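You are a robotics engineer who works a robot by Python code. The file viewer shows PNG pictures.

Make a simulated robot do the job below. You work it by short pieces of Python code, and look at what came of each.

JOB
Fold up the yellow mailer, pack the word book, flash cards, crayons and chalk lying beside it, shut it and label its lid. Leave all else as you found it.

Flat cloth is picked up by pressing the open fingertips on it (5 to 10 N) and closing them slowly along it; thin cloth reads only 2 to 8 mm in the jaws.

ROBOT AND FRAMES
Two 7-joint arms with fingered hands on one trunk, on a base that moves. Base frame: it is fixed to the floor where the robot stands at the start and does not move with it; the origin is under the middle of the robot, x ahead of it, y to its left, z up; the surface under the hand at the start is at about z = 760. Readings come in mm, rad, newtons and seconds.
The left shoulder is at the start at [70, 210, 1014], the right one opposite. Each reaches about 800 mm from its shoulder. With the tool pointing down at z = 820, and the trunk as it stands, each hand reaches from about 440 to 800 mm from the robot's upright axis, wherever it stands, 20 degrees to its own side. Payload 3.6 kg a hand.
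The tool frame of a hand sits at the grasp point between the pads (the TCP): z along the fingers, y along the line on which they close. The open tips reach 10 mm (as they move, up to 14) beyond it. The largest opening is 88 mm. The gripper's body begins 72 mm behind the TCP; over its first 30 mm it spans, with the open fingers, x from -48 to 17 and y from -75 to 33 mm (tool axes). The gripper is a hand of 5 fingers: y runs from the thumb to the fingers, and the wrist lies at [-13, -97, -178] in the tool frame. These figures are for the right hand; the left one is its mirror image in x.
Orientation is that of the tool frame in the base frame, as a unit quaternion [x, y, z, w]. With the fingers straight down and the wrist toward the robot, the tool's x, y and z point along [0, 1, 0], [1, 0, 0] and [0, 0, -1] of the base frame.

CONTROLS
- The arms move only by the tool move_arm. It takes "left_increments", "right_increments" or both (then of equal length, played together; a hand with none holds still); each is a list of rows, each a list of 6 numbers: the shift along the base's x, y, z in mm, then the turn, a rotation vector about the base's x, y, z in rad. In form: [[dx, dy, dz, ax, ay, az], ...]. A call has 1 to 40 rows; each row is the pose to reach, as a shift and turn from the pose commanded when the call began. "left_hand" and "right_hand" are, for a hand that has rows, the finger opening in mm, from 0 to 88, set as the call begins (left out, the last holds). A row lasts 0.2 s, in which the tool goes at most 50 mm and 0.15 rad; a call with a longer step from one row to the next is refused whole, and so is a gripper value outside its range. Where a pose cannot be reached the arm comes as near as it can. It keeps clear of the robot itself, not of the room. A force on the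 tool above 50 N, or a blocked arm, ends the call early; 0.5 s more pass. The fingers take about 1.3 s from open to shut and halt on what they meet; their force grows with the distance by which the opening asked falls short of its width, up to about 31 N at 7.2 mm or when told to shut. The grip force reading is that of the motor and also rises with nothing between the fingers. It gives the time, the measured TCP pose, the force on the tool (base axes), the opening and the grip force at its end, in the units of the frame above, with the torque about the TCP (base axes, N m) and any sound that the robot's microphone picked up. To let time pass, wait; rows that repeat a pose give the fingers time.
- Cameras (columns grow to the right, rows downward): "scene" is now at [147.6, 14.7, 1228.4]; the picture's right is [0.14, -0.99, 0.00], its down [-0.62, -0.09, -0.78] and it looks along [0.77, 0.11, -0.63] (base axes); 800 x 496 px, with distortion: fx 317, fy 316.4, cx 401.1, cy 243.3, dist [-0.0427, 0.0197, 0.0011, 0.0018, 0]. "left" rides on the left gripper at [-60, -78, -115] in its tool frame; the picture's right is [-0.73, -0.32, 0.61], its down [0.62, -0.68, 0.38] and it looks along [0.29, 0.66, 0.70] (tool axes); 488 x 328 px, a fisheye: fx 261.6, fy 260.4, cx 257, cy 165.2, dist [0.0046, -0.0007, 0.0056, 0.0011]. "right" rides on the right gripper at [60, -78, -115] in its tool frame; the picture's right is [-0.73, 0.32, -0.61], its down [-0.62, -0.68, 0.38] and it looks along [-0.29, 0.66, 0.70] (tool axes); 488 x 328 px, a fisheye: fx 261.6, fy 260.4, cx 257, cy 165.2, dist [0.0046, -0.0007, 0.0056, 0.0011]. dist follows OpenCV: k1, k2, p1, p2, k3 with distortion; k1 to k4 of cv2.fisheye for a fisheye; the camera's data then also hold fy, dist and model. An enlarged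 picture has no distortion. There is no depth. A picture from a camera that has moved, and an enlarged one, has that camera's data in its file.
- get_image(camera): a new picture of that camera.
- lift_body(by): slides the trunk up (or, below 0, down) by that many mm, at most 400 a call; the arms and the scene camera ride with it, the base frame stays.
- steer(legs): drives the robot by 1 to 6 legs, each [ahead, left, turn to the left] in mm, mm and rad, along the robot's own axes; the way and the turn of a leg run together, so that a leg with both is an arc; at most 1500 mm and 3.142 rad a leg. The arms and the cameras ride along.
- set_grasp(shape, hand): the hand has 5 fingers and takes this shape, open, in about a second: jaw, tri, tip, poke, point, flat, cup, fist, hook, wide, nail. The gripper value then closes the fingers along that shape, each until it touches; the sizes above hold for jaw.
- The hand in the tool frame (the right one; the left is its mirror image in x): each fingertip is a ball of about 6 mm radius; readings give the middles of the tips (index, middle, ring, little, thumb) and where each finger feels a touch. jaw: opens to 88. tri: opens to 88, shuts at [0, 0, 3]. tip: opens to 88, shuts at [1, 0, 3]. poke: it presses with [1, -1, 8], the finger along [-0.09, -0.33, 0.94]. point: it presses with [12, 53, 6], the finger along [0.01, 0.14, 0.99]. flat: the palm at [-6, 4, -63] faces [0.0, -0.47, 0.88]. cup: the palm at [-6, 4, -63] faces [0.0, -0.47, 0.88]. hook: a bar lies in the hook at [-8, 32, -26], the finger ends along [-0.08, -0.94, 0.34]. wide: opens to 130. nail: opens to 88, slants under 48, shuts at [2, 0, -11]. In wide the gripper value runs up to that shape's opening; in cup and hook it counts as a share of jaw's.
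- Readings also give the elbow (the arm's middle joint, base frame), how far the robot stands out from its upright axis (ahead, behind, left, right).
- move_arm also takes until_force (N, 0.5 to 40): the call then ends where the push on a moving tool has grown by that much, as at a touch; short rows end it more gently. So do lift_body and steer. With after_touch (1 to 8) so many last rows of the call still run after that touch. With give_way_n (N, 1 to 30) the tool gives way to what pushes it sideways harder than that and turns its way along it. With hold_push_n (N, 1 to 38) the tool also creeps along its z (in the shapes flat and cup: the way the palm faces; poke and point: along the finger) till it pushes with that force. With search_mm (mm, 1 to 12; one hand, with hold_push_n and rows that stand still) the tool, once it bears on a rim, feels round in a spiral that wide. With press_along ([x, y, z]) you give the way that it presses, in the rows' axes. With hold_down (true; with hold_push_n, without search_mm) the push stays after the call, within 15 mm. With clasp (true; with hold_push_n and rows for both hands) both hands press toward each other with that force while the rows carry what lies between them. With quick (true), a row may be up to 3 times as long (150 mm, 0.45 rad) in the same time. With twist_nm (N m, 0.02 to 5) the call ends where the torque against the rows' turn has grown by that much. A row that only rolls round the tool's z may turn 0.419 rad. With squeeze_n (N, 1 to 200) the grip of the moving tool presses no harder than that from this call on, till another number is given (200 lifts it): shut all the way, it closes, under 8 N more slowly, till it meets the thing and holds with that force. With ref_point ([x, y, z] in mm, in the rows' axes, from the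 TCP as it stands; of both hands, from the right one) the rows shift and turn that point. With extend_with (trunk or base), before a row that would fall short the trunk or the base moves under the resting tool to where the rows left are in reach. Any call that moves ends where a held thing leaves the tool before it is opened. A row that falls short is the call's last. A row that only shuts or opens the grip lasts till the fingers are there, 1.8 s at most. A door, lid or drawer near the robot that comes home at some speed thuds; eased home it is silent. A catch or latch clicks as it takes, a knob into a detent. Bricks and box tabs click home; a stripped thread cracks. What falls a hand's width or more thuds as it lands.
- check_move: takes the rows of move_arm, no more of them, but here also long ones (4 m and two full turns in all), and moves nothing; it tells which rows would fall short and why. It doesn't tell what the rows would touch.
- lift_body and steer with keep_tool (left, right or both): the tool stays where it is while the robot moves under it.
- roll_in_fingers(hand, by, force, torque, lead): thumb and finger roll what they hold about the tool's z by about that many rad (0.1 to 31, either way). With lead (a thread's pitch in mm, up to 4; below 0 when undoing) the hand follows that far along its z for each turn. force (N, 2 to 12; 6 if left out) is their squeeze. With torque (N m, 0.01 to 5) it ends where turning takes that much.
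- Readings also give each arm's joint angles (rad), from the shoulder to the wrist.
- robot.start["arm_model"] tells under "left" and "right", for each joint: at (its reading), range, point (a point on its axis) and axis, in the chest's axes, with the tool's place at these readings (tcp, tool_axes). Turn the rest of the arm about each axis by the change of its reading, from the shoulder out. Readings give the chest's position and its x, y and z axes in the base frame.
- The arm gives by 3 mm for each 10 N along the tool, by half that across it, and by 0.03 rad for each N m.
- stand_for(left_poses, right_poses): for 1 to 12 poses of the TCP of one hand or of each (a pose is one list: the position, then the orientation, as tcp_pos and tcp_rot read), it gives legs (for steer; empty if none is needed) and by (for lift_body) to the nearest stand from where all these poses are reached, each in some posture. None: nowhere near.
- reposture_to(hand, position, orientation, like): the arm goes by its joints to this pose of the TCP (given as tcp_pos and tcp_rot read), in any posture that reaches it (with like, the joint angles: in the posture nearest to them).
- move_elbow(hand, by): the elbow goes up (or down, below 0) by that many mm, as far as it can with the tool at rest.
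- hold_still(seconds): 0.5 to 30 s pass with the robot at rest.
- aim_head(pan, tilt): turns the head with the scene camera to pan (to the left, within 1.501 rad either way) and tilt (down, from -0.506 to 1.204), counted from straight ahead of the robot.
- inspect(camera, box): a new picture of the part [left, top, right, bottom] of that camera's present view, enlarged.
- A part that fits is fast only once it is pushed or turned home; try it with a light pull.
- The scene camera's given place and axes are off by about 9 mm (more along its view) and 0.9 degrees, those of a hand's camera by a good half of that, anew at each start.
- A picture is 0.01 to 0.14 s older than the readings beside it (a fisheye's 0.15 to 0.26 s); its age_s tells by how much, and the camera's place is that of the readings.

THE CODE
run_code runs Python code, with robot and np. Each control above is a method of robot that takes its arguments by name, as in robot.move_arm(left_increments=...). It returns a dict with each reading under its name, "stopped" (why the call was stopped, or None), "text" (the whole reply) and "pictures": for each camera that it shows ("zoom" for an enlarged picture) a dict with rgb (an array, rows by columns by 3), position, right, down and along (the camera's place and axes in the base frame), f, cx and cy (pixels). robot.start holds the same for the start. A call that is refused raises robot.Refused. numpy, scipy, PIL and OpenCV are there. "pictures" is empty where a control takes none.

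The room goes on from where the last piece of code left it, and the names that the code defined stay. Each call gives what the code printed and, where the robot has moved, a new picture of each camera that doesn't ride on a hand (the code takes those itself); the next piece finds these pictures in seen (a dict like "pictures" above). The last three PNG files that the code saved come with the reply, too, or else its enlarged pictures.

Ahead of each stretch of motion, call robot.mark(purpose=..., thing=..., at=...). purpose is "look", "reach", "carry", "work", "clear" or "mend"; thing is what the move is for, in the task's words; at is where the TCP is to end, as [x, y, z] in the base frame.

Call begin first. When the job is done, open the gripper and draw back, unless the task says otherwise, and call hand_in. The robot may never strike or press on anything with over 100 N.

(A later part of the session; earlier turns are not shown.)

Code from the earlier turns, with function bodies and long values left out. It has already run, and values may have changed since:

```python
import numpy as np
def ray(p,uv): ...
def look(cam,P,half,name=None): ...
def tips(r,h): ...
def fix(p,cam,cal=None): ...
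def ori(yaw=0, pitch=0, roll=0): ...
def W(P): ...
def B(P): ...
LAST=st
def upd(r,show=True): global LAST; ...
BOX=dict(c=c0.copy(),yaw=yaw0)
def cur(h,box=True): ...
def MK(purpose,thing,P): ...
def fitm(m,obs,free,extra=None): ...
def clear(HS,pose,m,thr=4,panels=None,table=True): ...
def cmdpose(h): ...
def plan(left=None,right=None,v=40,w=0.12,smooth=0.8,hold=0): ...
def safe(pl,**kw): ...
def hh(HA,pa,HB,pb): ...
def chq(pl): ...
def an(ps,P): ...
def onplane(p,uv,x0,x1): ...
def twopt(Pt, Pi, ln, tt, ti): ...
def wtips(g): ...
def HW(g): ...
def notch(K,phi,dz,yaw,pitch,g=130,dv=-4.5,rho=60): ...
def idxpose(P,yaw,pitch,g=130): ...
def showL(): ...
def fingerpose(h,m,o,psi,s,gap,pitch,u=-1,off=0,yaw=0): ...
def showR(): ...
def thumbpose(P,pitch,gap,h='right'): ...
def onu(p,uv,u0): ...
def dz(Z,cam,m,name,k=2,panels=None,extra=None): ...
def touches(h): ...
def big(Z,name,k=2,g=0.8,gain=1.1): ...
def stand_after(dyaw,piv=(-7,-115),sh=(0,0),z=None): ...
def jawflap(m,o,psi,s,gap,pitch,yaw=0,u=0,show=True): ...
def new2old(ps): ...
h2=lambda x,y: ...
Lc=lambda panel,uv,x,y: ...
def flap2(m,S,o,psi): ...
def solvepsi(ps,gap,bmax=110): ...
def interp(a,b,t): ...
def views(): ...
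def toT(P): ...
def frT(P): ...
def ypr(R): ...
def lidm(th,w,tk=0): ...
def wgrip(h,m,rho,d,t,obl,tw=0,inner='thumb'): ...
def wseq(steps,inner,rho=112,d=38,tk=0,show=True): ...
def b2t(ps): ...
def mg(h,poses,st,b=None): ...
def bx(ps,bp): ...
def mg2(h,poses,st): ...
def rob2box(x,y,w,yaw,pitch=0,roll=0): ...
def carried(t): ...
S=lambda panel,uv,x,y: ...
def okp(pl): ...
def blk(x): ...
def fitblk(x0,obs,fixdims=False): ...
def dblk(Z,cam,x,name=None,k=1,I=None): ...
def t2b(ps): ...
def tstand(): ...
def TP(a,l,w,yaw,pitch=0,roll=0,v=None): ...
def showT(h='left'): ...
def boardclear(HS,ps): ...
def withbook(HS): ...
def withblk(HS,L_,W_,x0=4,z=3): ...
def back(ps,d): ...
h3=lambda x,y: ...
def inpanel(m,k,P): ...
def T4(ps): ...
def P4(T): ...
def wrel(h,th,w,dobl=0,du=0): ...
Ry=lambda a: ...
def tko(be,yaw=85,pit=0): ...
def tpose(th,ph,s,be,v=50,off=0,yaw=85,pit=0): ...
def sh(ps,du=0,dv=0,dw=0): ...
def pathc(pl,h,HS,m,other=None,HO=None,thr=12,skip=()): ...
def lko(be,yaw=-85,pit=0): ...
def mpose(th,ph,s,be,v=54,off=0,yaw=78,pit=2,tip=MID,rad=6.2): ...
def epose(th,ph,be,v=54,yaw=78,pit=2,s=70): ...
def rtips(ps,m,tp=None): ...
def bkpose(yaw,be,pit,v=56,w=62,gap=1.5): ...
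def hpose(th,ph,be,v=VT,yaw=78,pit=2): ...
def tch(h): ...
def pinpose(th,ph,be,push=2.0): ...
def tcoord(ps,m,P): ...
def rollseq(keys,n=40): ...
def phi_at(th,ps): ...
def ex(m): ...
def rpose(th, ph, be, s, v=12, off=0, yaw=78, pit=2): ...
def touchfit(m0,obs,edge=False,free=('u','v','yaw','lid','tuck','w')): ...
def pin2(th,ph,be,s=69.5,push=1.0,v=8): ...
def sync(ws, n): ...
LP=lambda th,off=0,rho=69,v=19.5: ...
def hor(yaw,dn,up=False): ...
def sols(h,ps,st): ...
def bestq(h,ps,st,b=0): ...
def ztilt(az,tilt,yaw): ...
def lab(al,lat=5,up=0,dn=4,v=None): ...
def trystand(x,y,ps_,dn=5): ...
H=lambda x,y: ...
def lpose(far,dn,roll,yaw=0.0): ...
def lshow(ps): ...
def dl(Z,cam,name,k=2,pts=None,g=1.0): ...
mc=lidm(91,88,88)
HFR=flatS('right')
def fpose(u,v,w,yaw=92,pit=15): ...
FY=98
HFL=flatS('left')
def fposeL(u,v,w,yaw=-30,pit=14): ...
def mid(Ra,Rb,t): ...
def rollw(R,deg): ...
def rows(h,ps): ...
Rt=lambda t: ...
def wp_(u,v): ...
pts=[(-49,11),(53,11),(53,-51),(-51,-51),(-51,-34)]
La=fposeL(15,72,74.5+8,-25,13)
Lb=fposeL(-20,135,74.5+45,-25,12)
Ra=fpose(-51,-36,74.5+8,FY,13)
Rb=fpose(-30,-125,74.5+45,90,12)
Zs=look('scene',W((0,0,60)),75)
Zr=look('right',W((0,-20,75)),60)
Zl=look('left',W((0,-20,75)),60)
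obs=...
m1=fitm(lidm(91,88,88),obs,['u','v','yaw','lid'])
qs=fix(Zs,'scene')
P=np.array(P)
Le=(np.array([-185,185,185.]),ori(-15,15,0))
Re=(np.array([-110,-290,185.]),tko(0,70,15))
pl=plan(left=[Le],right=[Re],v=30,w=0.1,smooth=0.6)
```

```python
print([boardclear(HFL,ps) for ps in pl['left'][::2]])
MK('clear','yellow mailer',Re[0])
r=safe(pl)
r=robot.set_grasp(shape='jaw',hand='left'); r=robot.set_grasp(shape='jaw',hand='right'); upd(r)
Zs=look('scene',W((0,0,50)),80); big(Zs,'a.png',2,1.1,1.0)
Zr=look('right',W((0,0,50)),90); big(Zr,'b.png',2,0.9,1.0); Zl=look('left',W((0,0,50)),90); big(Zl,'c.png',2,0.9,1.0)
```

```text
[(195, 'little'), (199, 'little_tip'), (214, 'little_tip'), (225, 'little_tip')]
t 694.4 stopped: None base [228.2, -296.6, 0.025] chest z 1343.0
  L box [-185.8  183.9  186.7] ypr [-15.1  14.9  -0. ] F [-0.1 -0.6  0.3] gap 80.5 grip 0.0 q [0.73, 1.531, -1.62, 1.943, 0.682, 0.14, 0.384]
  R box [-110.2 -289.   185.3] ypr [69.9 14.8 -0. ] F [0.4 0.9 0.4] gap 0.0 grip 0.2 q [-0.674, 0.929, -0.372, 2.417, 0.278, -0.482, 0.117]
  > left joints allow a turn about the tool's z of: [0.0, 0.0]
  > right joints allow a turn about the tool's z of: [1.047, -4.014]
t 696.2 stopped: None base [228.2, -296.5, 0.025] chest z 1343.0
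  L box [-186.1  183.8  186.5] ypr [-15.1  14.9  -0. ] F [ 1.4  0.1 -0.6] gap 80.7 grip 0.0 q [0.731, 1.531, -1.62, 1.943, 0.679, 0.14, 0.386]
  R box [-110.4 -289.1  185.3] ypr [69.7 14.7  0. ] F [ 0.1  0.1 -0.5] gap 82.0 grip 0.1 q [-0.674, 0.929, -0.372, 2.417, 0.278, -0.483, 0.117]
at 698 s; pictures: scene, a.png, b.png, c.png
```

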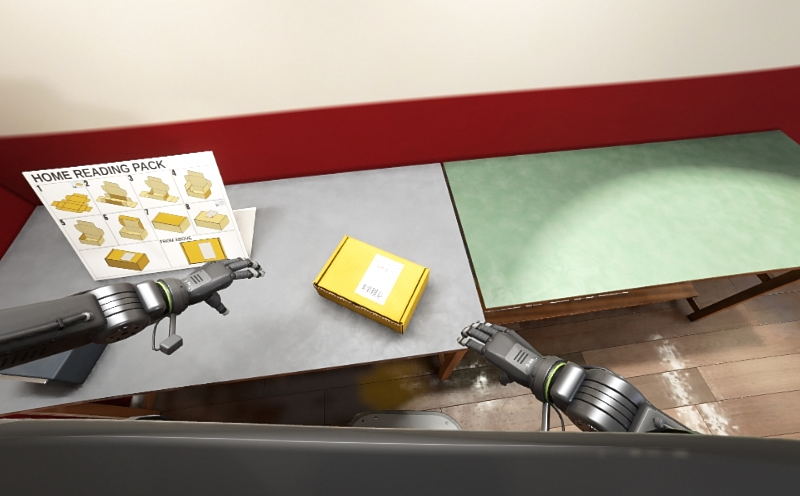

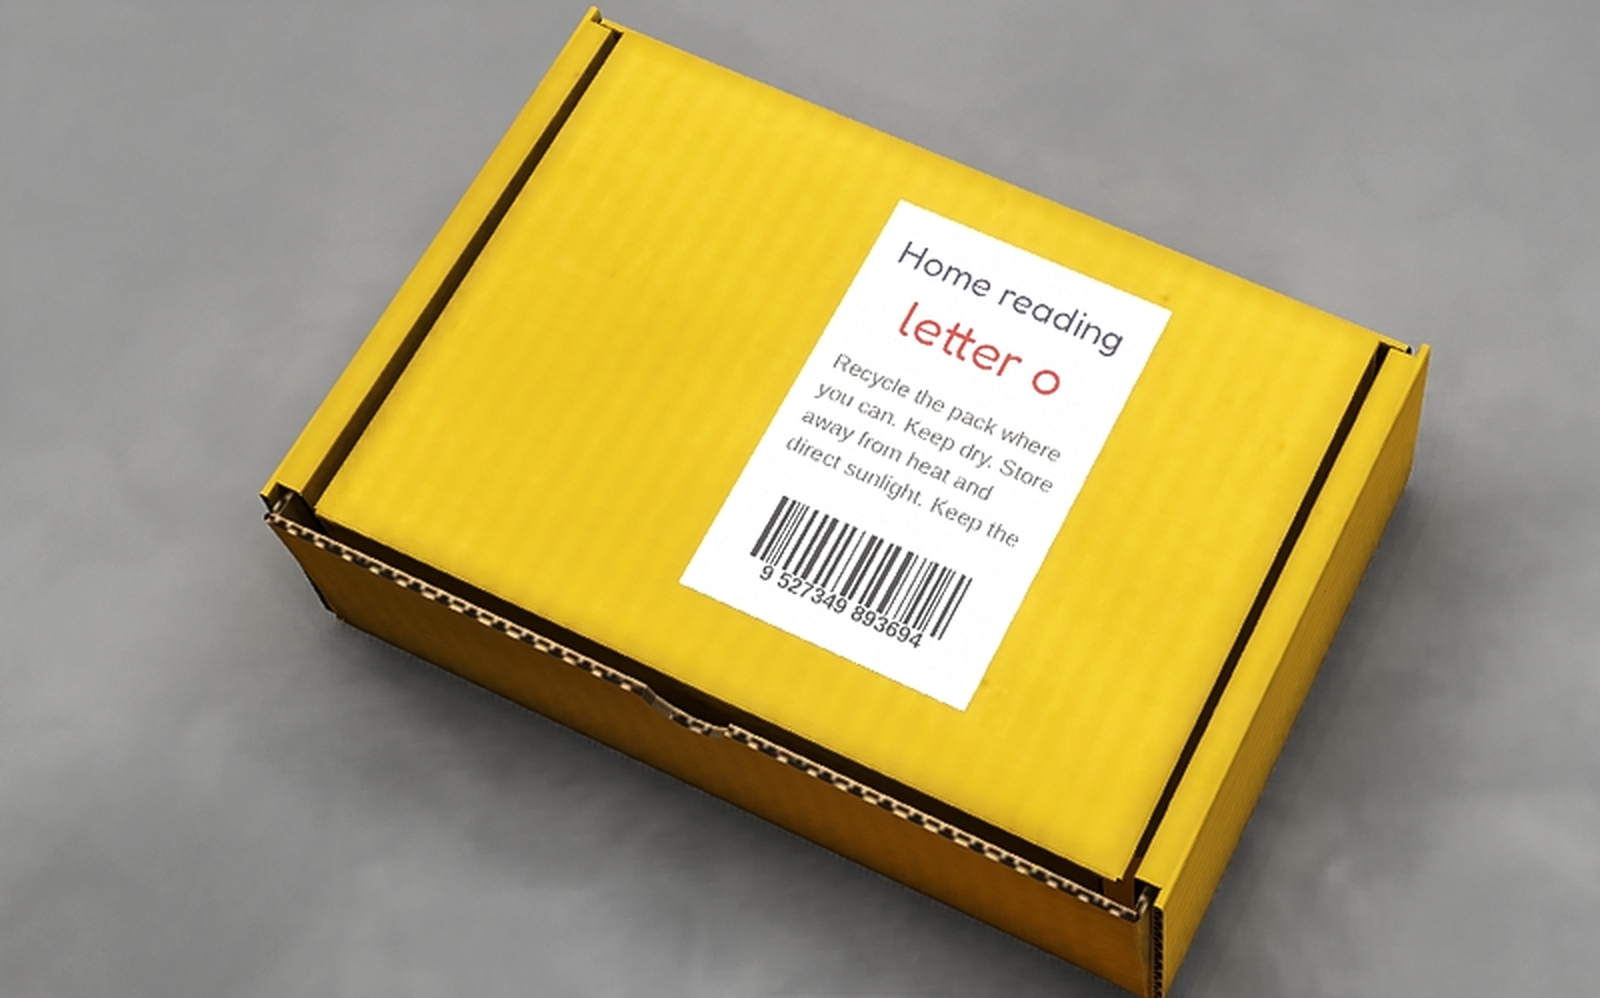

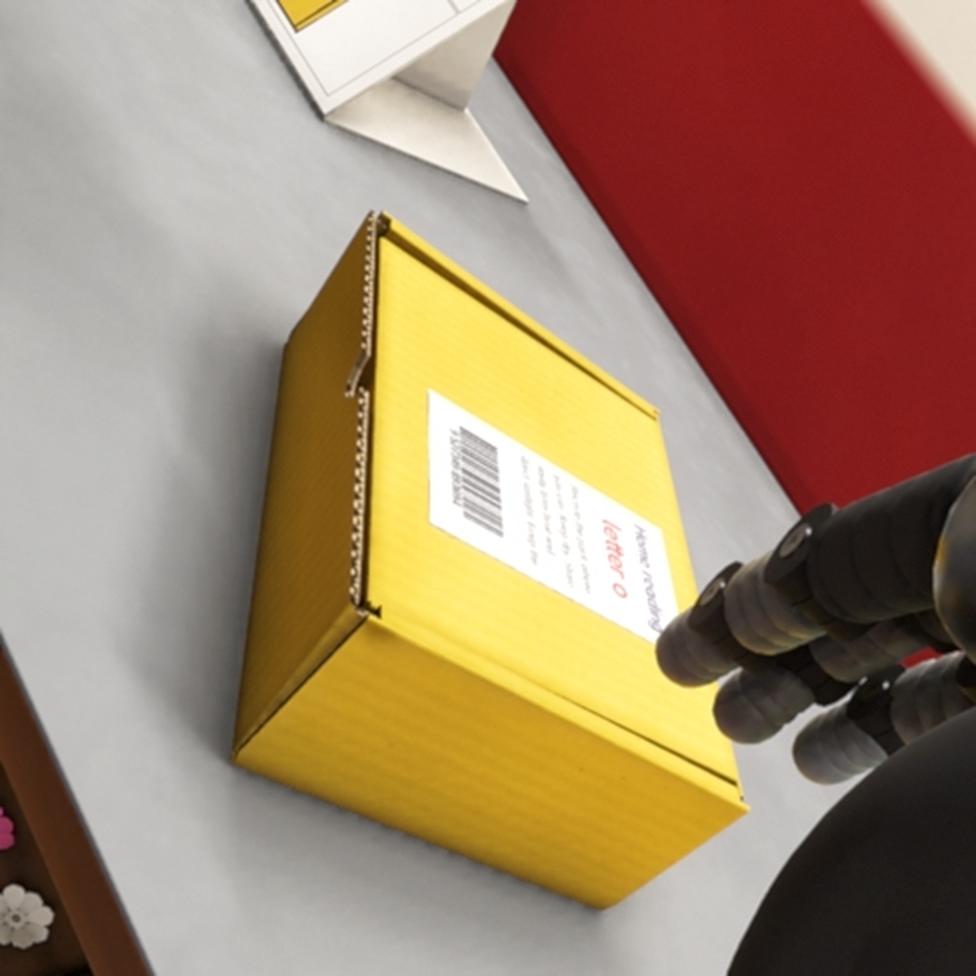

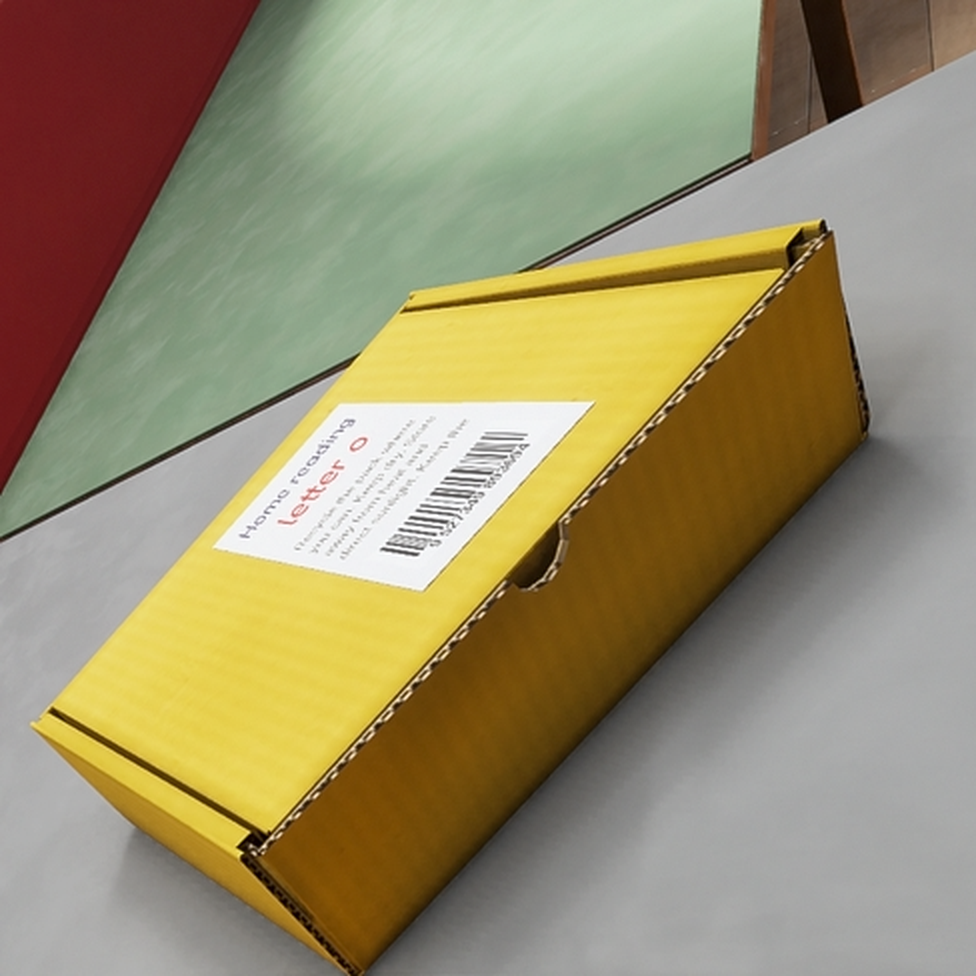

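Request:
hand_in()

```text
Handed in.
```

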